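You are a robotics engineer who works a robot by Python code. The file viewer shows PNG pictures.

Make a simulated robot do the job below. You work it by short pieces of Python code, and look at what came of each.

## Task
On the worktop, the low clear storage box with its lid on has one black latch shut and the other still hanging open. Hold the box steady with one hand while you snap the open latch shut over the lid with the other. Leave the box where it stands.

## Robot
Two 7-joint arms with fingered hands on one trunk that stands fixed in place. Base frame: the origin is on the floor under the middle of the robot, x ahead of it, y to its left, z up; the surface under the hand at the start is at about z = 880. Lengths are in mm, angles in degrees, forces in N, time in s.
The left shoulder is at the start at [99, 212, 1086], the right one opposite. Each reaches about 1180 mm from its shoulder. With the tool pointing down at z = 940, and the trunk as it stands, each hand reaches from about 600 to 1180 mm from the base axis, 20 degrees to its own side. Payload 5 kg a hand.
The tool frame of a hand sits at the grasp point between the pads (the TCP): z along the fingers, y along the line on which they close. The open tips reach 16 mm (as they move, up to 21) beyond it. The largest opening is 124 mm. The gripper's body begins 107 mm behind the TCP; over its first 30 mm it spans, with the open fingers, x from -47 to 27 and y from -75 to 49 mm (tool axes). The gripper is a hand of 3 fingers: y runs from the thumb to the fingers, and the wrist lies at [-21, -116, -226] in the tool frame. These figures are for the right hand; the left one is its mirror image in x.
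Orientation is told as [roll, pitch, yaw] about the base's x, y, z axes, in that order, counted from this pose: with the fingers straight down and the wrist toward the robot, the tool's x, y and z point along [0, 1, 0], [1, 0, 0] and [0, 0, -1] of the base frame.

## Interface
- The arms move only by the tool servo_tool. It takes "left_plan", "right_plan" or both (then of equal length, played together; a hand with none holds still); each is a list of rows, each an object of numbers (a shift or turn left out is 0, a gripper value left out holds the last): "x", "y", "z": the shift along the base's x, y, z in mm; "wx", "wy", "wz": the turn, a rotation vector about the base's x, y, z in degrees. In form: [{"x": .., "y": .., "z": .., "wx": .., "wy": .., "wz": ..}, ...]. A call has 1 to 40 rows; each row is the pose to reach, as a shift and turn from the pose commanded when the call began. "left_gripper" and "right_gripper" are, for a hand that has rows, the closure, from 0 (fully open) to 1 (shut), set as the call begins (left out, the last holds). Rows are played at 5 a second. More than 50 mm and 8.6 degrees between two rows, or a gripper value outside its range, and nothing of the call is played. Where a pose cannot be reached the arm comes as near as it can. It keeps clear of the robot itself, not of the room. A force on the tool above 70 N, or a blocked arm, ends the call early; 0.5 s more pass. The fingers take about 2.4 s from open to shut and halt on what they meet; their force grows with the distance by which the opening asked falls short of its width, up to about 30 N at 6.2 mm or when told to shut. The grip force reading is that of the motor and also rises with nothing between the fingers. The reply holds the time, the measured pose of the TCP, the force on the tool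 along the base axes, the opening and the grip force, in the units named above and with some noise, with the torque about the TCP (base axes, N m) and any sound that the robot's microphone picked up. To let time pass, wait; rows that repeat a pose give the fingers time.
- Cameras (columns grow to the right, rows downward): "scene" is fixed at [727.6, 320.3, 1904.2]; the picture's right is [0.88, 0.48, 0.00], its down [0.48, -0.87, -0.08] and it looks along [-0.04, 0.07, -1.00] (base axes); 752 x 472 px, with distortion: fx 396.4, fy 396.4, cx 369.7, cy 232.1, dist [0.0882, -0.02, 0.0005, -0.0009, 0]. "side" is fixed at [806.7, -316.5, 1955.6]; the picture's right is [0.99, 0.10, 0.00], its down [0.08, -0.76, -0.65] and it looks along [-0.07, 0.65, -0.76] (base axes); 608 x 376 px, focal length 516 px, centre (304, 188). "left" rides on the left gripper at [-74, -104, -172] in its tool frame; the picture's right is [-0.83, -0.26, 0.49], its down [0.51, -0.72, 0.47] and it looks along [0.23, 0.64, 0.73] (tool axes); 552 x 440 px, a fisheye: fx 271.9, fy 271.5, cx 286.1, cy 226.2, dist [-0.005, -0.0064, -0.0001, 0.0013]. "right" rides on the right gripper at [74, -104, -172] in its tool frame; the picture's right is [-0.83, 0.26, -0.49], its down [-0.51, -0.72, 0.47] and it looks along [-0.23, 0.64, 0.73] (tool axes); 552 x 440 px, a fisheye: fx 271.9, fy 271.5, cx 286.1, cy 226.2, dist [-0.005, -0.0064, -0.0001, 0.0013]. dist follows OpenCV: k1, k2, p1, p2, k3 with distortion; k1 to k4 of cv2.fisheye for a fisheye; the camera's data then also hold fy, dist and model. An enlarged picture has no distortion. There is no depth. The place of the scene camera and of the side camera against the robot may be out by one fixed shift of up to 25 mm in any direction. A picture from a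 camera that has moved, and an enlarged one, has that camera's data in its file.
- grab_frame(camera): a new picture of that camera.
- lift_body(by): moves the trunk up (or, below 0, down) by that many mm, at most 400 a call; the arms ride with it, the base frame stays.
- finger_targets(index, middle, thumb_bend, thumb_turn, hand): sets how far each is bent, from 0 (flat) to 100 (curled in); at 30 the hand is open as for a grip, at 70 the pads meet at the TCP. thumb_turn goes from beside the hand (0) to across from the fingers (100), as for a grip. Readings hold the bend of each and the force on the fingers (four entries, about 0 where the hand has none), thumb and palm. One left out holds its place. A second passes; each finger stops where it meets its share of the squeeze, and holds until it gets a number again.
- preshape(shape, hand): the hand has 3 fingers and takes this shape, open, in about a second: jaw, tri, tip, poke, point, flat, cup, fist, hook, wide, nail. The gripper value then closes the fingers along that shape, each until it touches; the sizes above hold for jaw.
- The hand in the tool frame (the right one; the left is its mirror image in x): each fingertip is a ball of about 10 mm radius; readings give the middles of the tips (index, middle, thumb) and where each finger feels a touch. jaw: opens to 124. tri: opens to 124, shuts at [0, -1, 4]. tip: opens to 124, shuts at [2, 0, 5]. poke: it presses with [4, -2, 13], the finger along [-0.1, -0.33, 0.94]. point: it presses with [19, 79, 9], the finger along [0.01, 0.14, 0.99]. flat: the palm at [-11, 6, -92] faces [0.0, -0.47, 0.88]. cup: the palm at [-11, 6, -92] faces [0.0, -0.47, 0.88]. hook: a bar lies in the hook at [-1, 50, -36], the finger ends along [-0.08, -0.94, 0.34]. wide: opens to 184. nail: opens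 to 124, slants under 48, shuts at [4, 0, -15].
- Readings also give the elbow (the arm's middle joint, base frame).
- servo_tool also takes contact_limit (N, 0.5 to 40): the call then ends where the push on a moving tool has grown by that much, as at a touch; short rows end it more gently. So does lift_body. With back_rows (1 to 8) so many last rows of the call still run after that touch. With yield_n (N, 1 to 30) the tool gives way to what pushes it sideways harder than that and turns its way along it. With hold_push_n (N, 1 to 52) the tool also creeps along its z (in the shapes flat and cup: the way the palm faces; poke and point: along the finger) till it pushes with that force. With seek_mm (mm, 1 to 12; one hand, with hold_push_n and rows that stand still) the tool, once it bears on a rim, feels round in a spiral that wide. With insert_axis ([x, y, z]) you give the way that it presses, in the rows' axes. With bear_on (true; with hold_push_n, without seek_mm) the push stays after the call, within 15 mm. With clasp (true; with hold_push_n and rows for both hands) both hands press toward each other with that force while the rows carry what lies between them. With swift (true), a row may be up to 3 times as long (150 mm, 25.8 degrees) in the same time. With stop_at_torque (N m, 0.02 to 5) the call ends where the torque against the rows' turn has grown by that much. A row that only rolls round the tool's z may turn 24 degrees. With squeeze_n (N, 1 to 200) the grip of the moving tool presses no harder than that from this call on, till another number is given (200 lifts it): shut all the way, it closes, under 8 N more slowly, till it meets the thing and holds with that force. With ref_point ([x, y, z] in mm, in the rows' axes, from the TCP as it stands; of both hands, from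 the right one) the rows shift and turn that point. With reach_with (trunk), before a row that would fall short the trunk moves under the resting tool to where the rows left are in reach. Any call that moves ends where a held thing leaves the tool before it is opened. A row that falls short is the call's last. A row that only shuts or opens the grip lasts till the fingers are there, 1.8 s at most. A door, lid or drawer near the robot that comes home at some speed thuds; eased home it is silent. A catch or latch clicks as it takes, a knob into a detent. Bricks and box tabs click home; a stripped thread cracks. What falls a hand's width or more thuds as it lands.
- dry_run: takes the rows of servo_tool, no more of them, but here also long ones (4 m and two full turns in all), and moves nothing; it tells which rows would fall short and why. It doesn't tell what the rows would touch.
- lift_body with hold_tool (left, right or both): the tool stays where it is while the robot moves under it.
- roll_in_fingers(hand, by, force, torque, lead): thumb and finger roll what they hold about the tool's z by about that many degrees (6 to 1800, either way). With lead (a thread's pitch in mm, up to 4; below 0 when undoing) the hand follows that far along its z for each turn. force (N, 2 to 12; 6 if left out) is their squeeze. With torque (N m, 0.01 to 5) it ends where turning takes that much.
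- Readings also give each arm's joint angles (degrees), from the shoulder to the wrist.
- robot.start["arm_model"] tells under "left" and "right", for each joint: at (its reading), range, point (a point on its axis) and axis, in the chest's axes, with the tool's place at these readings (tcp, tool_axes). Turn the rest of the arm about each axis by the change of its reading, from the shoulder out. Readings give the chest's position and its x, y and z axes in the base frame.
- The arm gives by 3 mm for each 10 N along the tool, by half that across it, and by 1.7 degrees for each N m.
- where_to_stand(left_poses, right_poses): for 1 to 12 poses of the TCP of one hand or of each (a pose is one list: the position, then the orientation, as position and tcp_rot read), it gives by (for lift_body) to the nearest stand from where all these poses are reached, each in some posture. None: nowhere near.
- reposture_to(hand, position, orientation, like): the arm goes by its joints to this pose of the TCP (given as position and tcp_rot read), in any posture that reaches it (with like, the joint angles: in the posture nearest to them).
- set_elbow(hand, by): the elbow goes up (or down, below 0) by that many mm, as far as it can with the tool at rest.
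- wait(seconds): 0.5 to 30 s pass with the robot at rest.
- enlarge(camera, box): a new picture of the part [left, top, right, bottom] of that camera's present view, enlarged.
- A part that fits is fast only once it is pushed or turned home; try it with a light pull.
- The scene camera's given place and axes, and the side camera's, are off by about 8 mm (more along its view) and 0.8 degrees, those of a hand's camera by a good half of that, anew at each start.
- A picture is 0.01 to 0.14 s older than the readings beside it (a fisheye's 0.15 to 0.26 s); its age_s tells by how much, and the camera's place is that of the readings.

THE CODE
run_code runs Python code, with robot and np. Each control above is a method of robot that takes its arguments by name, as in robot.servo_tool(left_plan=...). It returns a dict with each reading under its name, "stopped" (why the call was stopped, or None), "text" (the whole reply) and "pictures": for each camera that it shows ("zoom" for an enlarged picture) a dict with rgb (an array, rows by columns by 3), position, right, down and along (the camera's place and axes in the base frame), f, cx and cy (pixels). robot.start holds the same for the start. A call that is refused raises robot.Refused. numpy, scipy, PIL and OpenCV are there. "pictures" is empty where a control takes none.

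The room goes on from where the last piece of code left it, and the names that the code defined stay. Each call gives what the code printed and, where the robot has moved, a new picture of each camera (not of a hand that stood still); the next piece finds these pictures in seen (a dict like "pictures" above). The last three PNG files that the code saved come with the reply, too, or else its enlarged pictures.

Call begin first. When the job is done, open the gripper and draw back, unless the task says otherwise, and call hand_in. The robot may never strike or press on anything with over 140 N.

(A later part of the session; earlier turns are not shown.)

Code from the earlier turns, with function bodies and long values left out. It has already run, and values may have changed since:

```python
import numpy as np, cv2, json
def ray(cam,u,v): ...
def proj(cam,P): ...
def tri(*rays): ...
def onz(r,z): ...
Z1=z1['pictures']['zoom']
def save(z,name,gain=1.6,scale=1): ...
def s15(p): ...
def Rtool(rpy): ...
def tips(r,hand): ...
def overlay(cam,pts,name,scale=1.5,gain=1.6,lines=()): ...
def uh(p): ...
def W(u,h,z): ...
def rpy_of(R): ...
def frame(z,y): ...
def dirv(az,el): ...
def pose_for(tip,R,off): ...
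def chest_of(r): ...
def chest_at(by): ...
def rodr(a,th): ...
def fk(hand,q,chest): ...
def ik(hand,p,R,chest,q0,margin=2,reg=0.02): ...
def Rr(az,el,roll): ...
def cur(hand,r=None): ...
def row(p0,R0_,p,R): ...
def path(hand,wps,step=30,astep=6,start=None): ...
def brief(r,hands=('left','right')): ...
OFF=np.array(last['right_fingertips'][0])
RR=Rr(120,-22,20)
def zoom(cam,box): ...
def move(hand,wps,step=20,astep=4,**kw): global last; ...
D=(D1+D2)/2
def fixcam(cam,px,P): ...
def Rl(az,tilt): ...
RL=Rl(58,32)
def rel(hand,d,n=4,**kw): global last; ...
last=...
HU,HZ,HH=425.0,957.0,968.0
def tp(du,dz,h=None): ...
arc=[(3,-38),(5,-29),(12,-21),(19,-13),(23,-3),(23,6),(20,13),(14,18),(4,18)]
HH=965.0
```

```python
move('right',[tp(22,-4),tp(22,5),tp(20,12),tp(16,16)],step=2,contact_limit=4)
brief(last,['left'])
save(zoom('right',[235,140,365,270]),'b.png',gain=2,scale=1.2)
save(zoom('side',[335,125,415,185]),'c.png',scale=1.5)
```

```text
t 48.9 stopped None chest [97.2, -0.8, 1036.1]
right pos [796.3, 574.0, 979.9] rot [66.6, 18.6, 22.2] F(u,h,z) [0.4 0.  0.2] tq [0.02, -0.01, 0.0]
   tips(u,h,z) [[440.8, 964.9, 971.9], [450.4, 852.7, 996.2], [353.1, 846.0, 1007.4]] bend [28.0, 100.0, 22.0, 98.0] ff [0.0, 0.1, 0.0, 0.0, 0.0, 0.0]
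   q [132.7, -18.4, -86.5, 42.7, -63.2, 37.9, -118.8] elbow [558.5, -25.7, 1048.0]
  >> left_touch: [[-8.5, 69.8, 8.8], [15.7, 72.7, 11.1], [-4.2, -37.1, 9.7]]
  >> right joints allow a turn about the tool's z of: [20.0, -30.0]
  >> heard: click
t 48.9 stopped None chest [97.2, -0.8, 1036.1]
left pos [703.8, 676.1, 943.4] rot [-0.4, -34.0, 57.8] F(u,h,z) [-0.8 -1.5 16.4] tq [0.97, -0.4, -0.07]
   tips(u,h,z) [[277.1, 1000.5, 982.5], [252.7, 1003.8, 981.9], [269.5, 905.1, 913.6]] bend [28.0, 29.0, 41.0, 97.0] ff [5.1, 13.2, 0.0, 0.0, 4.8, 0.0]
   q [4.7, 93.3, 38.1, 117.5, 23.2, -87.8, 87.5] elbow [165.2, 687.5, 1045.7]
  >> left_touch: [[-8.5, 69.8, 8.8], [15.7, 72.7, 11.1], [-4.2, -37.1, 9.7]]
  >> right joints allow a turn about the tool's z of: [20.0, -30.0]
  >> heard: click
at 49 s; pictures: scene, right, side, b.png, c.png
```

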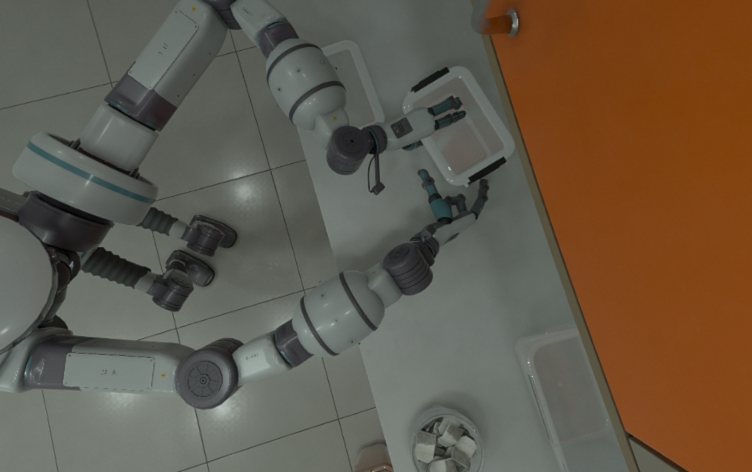

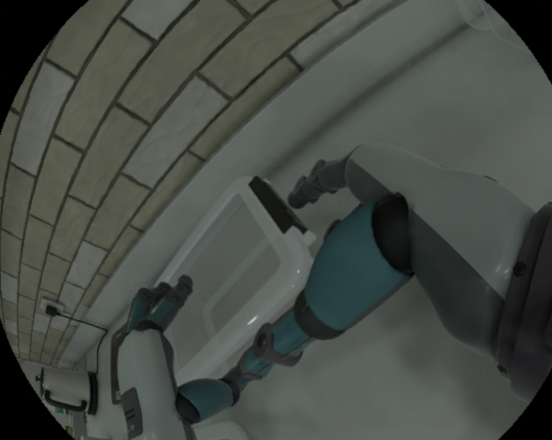

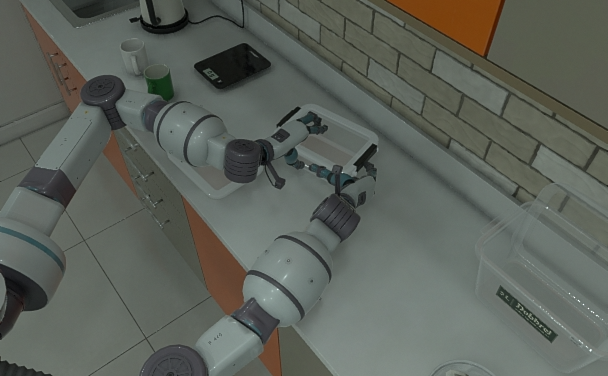

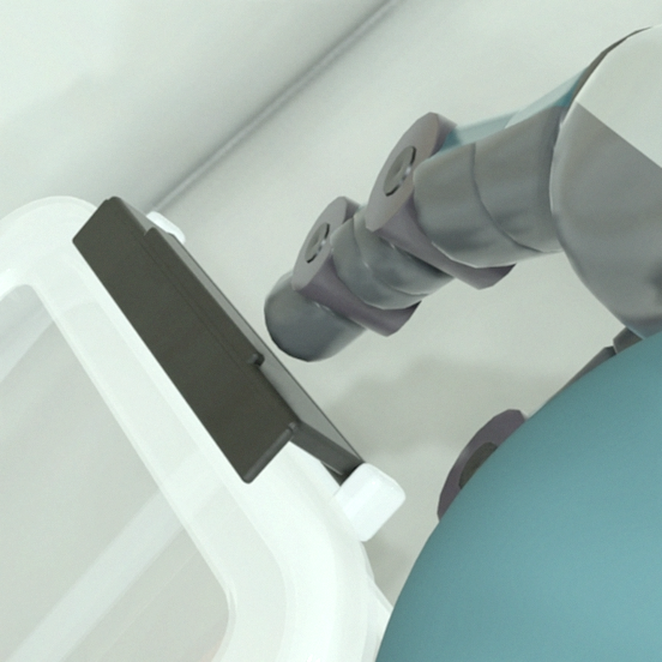

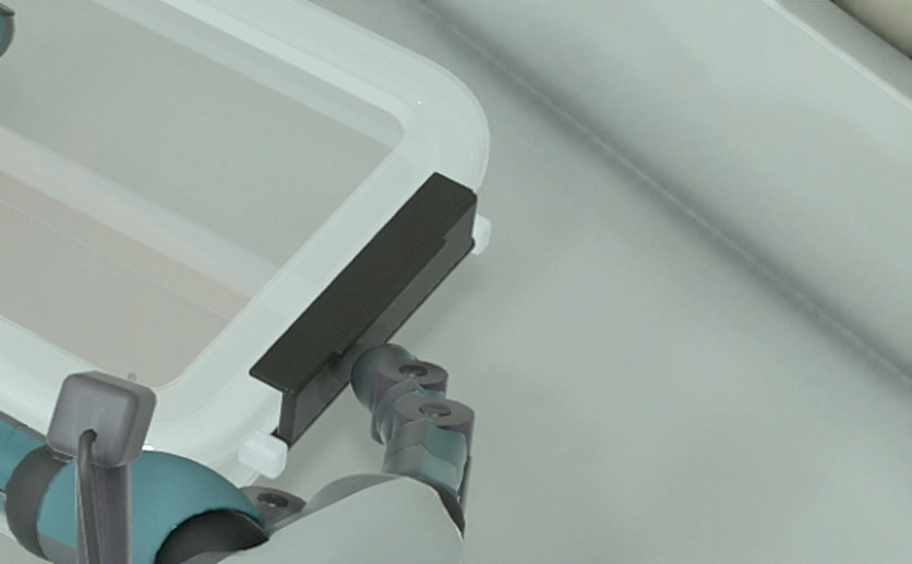

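```python
move('right',[tp(15,17),tp(7,17)],step=1,contact_limit=4)
brief(last,['left'])
save(zoom('side',[335,125,415,185]),'b.png',scale=1.5)
move('right',[tp(40,17,958),tp(75,30,935)],step=8)
zs=zoom('side',[335,125,415,185]); save(zs,'c.png',scale=1.5)
zt=zoom('scene',[450,140,530,200]); save(zt,'a.png',scale=1.5)
```

```text
t 51.6 stopped None chest [97.0, -0.8, 1035.2]
right pos [791.2, 577.6, 981.6] rot [66.7, 18.5, 21.7] F(u,h,z) [ 2.9 -1.8 -0.5] tq [-0.08, 0.04, -0.32]
   tips(u,h,z) [[436.9, 965.5, 972.3], [443.8, 852.7, 997.8], [346.4, 846.9, 1009.0]] bend [27.0, 100.0, 22.0, 98.0] ff [3.4, 0.0, 0.0, 0.0, 0.0, 0.0]
   q [133.3, -18.1, -87.5, 44.5, -64.0, 36.4, -116.2] elbow [554.7, -27.4, 1052.7]
  >> left_touch: [[-9.8, 70.3, 9.4], [16.3, 73.0, 10.8], [-4.3, -37.1, 10.2]]
  >> right_touch: [[23.2, 74.2, 3.2], -, -]
  >> right joints allow a turn about the tool's z of: [20.0, -30.0]
t 51.6 stopped None chest [97.0, -0.8, 1035.2]
left pos [703.9, 676.0, 943.4] rot [-0.4, -34.0, 57.8] F(u,h,z) [-1.3 -2.5 17.6] tq [0.93, -0.36, 0.01]
   tips(u,h,z) [[277.3, 1000.5, 982.5], [252.9, 1003.8, 981.9], [269.6, 905.1, 913.6]] bend [28.0, 29.0, 41.0, 97.0] ff [5.1, 13.3, 0.1, 0.1, 5.1, 0.1]
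   q [4.8, 93.3, 38.1, 117.5, 23.3, -87.8, 87.5] elbow [166.3, 687.9, 1048.4]
  >> left_touch: [[-9.8, 70.3, 9.4], [16.3, 73.0, 10.8], [-4.3, -37.1, 10.2]]
  >> right_touch: [[23.2, 74.2, 3.2], -, -]
  >> right joints allow a turn about the tool's z of: [20.0, -30.0]
t 54.0 stopped None chest [97.2, -1.9, 1034.5]
right pos [830.2, 518.1, 995.9] rot [66.9, 18.4, 22.4] F(u,h,z) [ 0.1 -0.2 -0.4] tq [-0.02, 0.0, 0.02]
   tips(u,h,z) [[496.9, 934.0, 987.4], [508.0, 821.5, 1011.8], [410.8, 814.6, 1023.2]] bend [28.0, 100.0, 22.0, 98.0] ff [0.0, 0.0, 0.0, 0.0, 0.1, 0.0]
   q [133.1, -13.2, -85.2, 45.0, -60.8, 40.2, -122.3] elbow [568.9, -68.7, 1054.6]
  >> left_touch: [[-8.4, 70.0, 8.7], [15.0, 73.5, 10.5], [-4.5, -37.3, 10.1]]
  >> right joints allow a turn about the tool's z of: [30.0, -30.0]
at 54 s; pictures: scene, right, side, b.png, c.png, a.png
```

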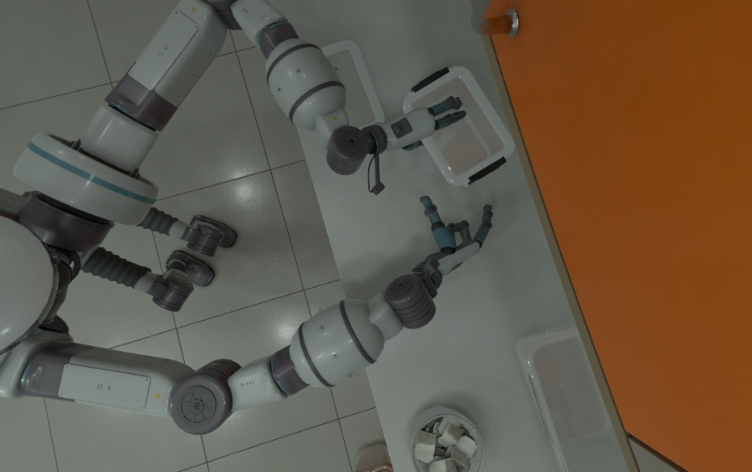

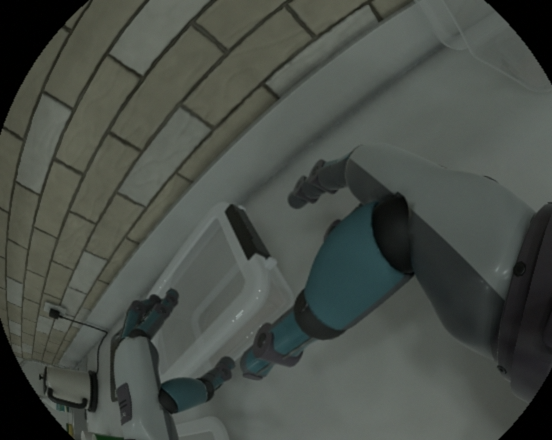

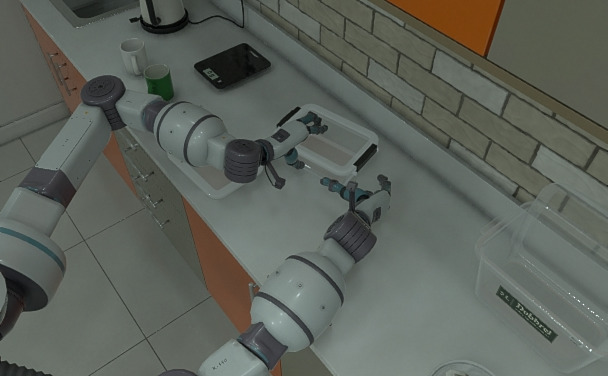

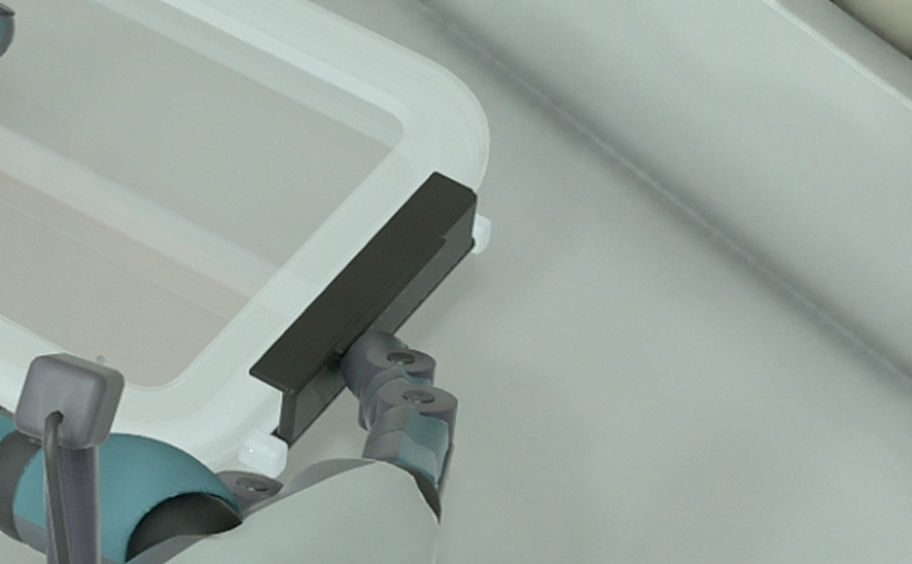

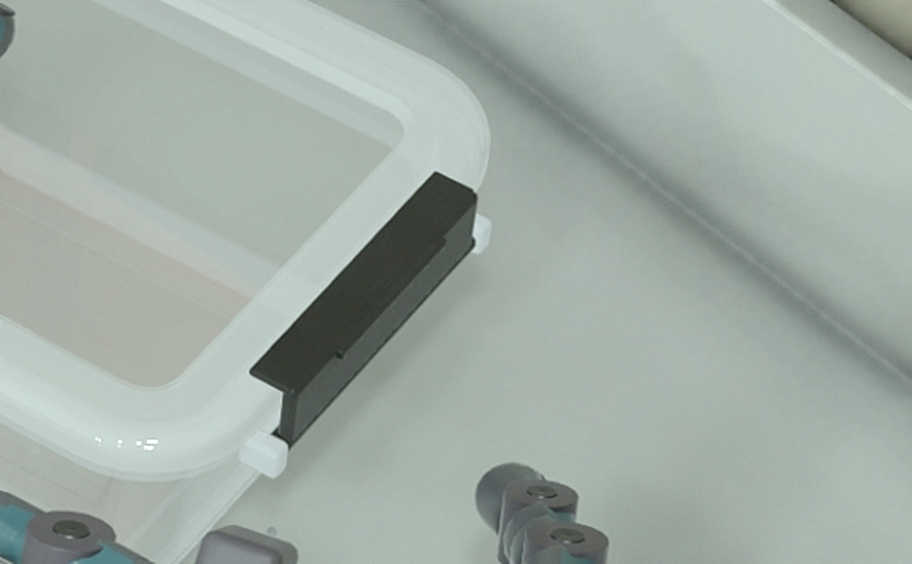

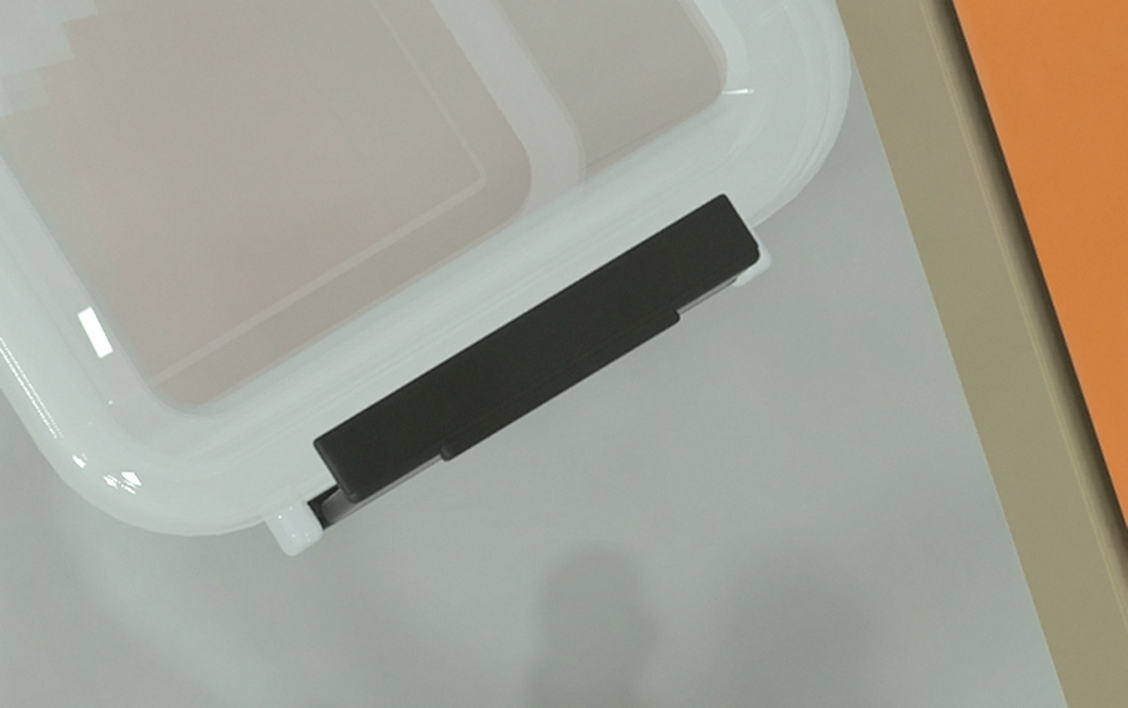

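```python
for k,(a,b) in {'tipA':((314,443),(250,372)),'tipB':((724,195),(436,173)),'elbA':((352,501),(291,393)),'elbB':((759,256),(476,196)),'lugA':((294,537),(263,453))}.items():
    p=tri(ray(zt,*s15(a)),ray(zs,*s15(b))); print(k,uh(p[0]+D),p[1])
last=robot.finger_targets(thumb_bend=30,hand='left'); brief(last,['left'])
rel('left',(0,0,22),n=8); brief(last,['left'])
```

```text
tipA [413.1 937.5 979.9] [1.6, 1.6]
tipB [ 412.8 1037.2  977.8] [1.8, 1.8]
elbA [426.9 937.5 980.2] [1.4, 1.4]
elbB [ 426.9 1036.5  977.3] [1.6, 1.6]
lugA [425.8 928.5 962.9] [0.7, 0.7]
t 55.1 stopped None chest [97.5, -1.5, 1034.5]
left pos [703.2, 676.3, 941.3] rot [-0.4, -33.8, 57.9] F(u,h,z) [ 0.3 -4.  12.5] tq [0.84, -0.47, -0.01]
   tips(u,h,z) [[276.8, 1003.9, 982.2], [251.6, 1005.7, 983.0], [264.5, 890.4, 902.0]] bend [27.0, 27.0, 33.0, 98.0] ff [4.6, 7.8, 0.1, 0.1, 0.0, 0.1]
   q [4.8, 93.3, 38.1, 117.5, 23.5, -87.8, 87.7] elbow [163.8, 687.3, 1047.7]
  >> left_mean force: [-1.98, -3.21, 13.82]
  >> left_touch: [[-8.6, 73.0, 8.1], [16.0, 73.9, 7.9], -]
  >> right_mean force: [0.13, -0.23, 0.01]
t 57.2 stopped None chest [98.2, 1.0, 1034.0]
left pos [704.7, 677.9, 954.3] rot [-0.4, -31.8, 58.1] F(u,h,z) [ 0.   0.  -0.1] tq [0.02, 0.01, 0.01]
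   tips(u,h,z) [[277.7, 1005.3, 990.9], [252.0, 1006.6, 990.0], [264.9, 883.9, 915.1]] bend [28.0, 28.0, 33.0, 97.0] ff [0.0, 0.1, 0.0, 0.1, 0.1, 0.0]
   q [6.3, 93.8, 39.1, 116.4, 27.0, -88.1, 85.4] elbow [169.7, 689.4, 1051.1]
  >> left joints allow a turn about the tool's z of: [250.0, -80.0]
at 57 s; pictures: scene, left, side
```

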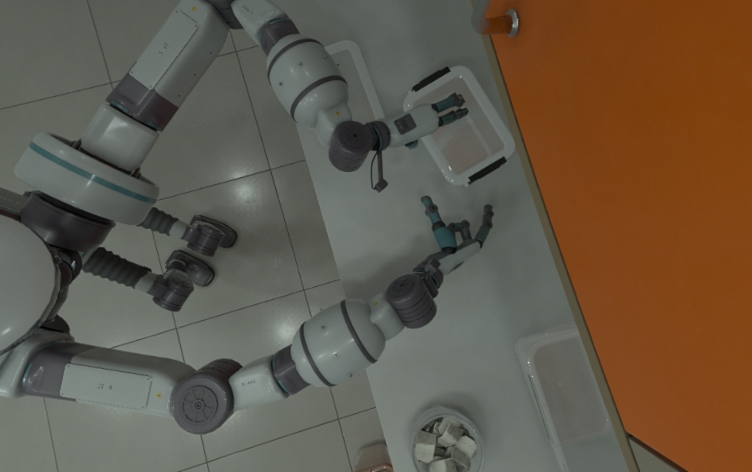

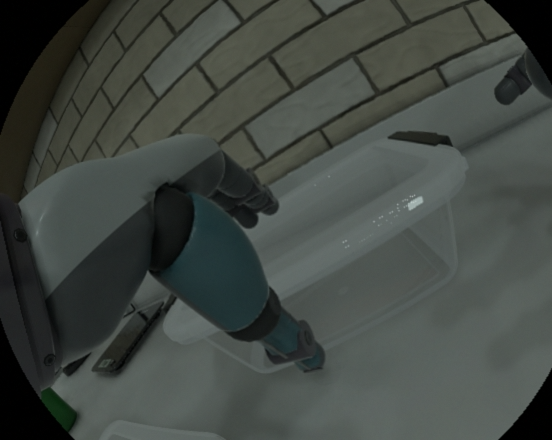

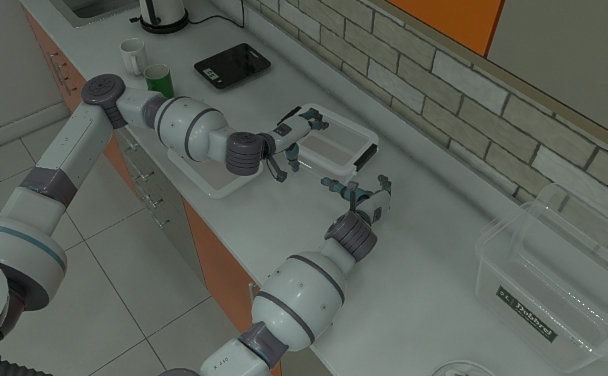

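```python
move('left',[(W(266,905,968),RL),(W(266,900,1010),RL)],step=6,contact_limit=4)
if last['stopped'] is None:
    rowsL=path('left',[(W(255,890,1100),RL),(np.array([520,650,1130.]),Rl(20,12))],step=18,astep=4)
    print(robot.dry_run(left_plan=rowsL)['text'])
    last=robot.servo_tool(left_plan=rowsL); brief(last,['left'])
    move('right',[(W(540,860,1080)-RR@OFF,RR),(W(590,770,1130)-RR@OFF,RR)],step=16)
    last=robot.preshape(shape='jaw',hand='right')
    last=robot.preshape(shape='jaw',hand='left')
    last=robot.wait(seconds=2); brief(last)
    print(last['left_width'],last['right_width'])
f1=robot.enlarge(camera='scene',box=[385,50,535,200])['pictures']['zoom']; f2=robot.enlarge(camera='side',box=[260,85,400,205])['pictures']['zoom']
save(f1,'a.png',scale=1.3); save(f2,'b.png',scale=1.5)
mix=dict(rgb=((f1['rgb'].astype(float)+Z1['rgb'])/2).astype(np.uint8)); save(mix,'c.png',scale=1.3)
```

```text
t 60.8 stopped None chest [98.1, 0.9, 1034.1]
left pos [682.6, 641.6, 1010.7] rot [0.2, -32.0, 57.6] F(u,h,z) [ 0.1 -0.  -0.2] tq [-0.02, -0.02, 0.0]
   tips(u,h,z) [[277.5, 962.6, 1047.4], [251.7, 964.0, 1046.7], [263.3, 838.1, 970.6]] bend [28.0, 28.0, 15.0, 97.0] ff [0.1, 0.1, 0.0, 0.0, 0.0, 0.0]
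   q [10.8, 94.9, 41.6, 120.8, 30.9, -95.2, 82.4] elbow [166.0, 686.1, 1066.8]
  >> left joints allow a turn about the tool's z of: [250.0, -80.0]
every row is in reach
left fingertips at the last pose, as now bent (base frame): [[592.0, 668.0, 1143.0], [585.0, 692.0, 1142.0], [455.0, 627.0, 1113.0]]
t 64.7 stopped None chest [99.8, -0.5, 1033.3]
left pos [519.0, 650.5, 1129.4] rot [0.2, -12.1, 20.4] F(u,h,z) [-1.  -0.3 -0.4] tq [0.01, 0.05, -0.02]
   tips(u,h,z) [[173.7, 874.2, 1141.9], [153.8, 890.7, 1141.1], [75.3, 769.1, 1112.2]] bend [28.0, 28.0, 15.0, 97.0] ff [0.0, 0.1, 0.0, 0.0, 0.0, 0.0]
   q [29.0, 79.7, 65.5, 113.8, 72.6, -102.5, 25.2] elbow [121.2, 688.6, 964.7]
  >> left joints allow a turn about the tool's z of: [110.0, -40.0]
t 69.4 stopped None chest [97.8, 0.0, 1035.9]
right pos [825.2, 328.5, 1142.1] rot [66.8, 18.5, 22.4] F(u,h,z) [-0.7  0.3  0.1] tq [-0.01, 0.0, 0.04]
   tips(u,h,z) [[588.2, 767.8, 1133.4], [599.4, 655.3, 1158.2], [502.1, 648.4, 1169.5]] bend [28.0, 100.0, 22.0, 98.0] ff [0.0, 0.0, 0.1, 0.1, 0.1, 0.1]
   q [142.1, 9.3, -82.0, 67.1, -58.1, 47.4, -115.1] elbow [577.1, -254.0, 1133.4]
  >> right joints allow a turn about the tool's z of: [70.0, -50.0]
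t 73.4 stopped None chest [97.9, 0.1, 1035.9]
left pos [521.2, 650.0, 1129.9] rot [0.3, -12.0, 20.5] F(u,h,z) [-0.2  0.3 -0.8] tq [-0.02, 0.01, 0.02]
   tips(u,h,z) [[173.2, 872.4, 1141.0], [154.5, 888.5, 1140.4], [77.5, 769.7, 1112.8]] bend [31.0, 30.0, 13.0, 97.0] ff [0.1, 0.0, 0.0, 0.1, 0.1, 0.1]
   q [28.8, 79.4, 65.2, 114.0, 72.3, -102.4, 25.3] elbow [119.9, 691.2, 964.6]
right pos [825.4, 328.6, 1141.8] rot [66.8, 18.5, 22.4] F(u,h,z) [0.3 0.7 0.4] tq [0.01, 0.03, -0.03]
   tips(u,h,z) [[582.8, 759.8, 1125.5], [586.5, 749.5, 1103.6], [503.3, 646.8, 1164.0]] bend [30.0, 30.0, 34.0, 98.0] ff [0.0, 0.1, 0.1, 0.0, 0.0, 0.0]
   q [142.0, 9.3, -82.0, 67.1, -58.1, 47.4, -115.1] elbow [577.1, -254.0, 1133.4]
  >> left_mean force: [-0.18, 0.05, 0.05]
  >> right_mean force: [0.03, -0.06, -0.05]
117.5 115.9
at 74 s; pictures: scene, right, left, side, a.png, b.png, c.png
```

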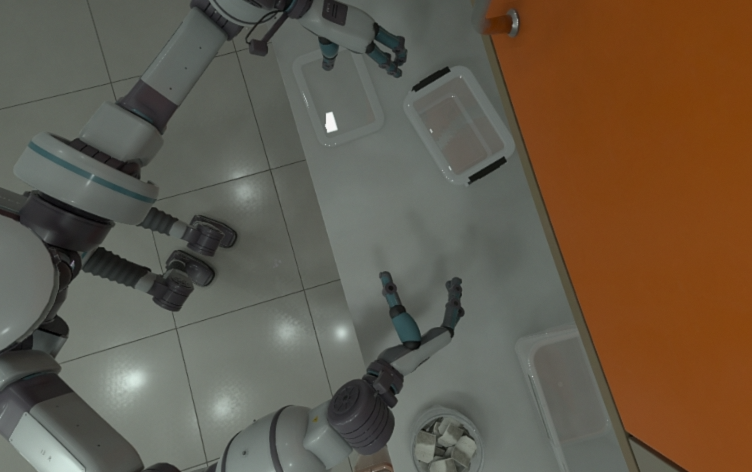

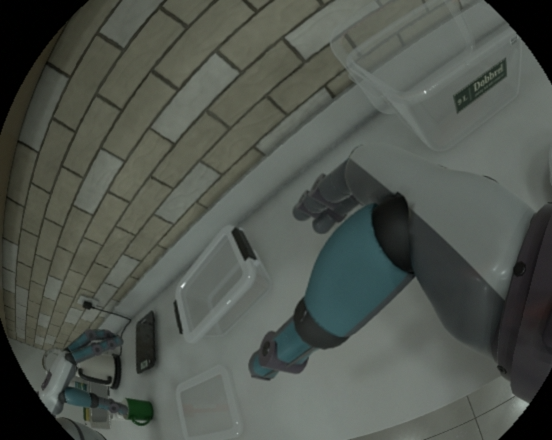

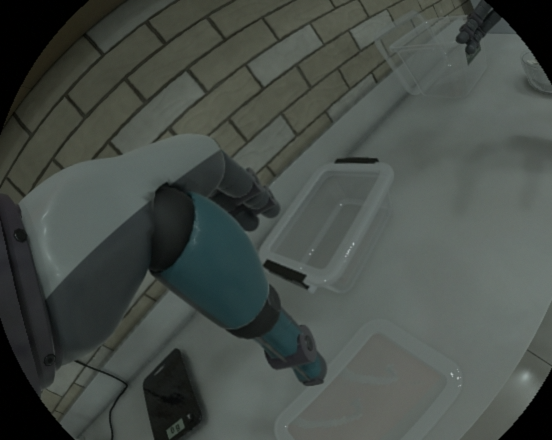

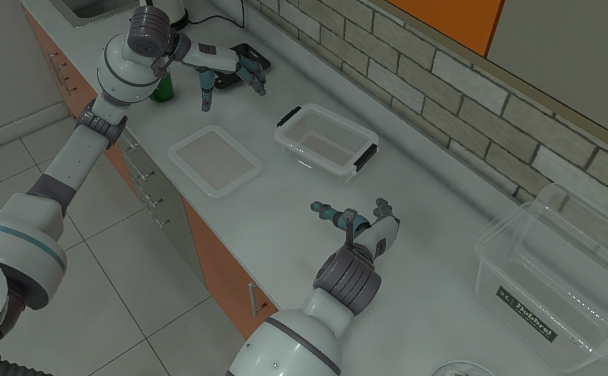

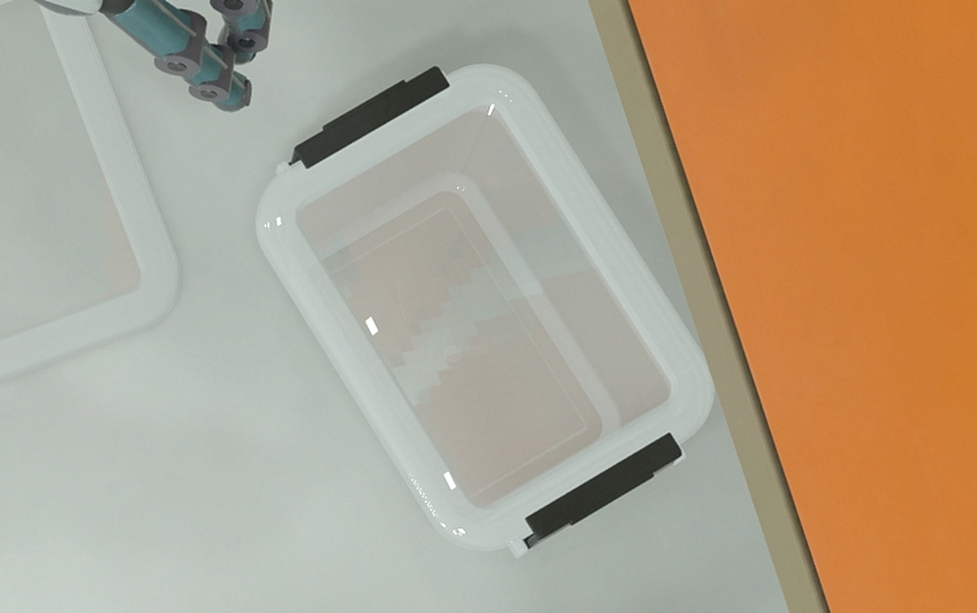

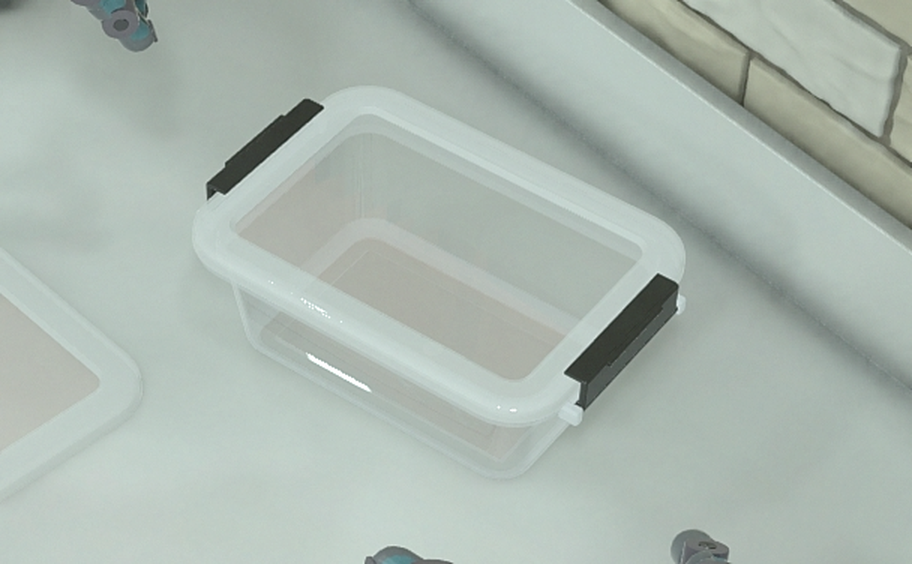

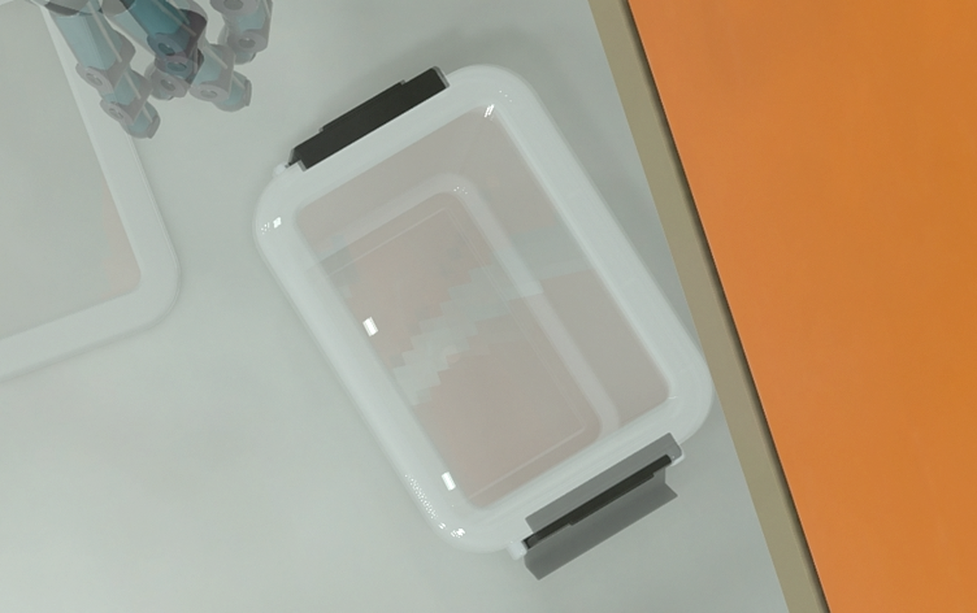

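Request:
hand_in()

```text
Handed in.
```

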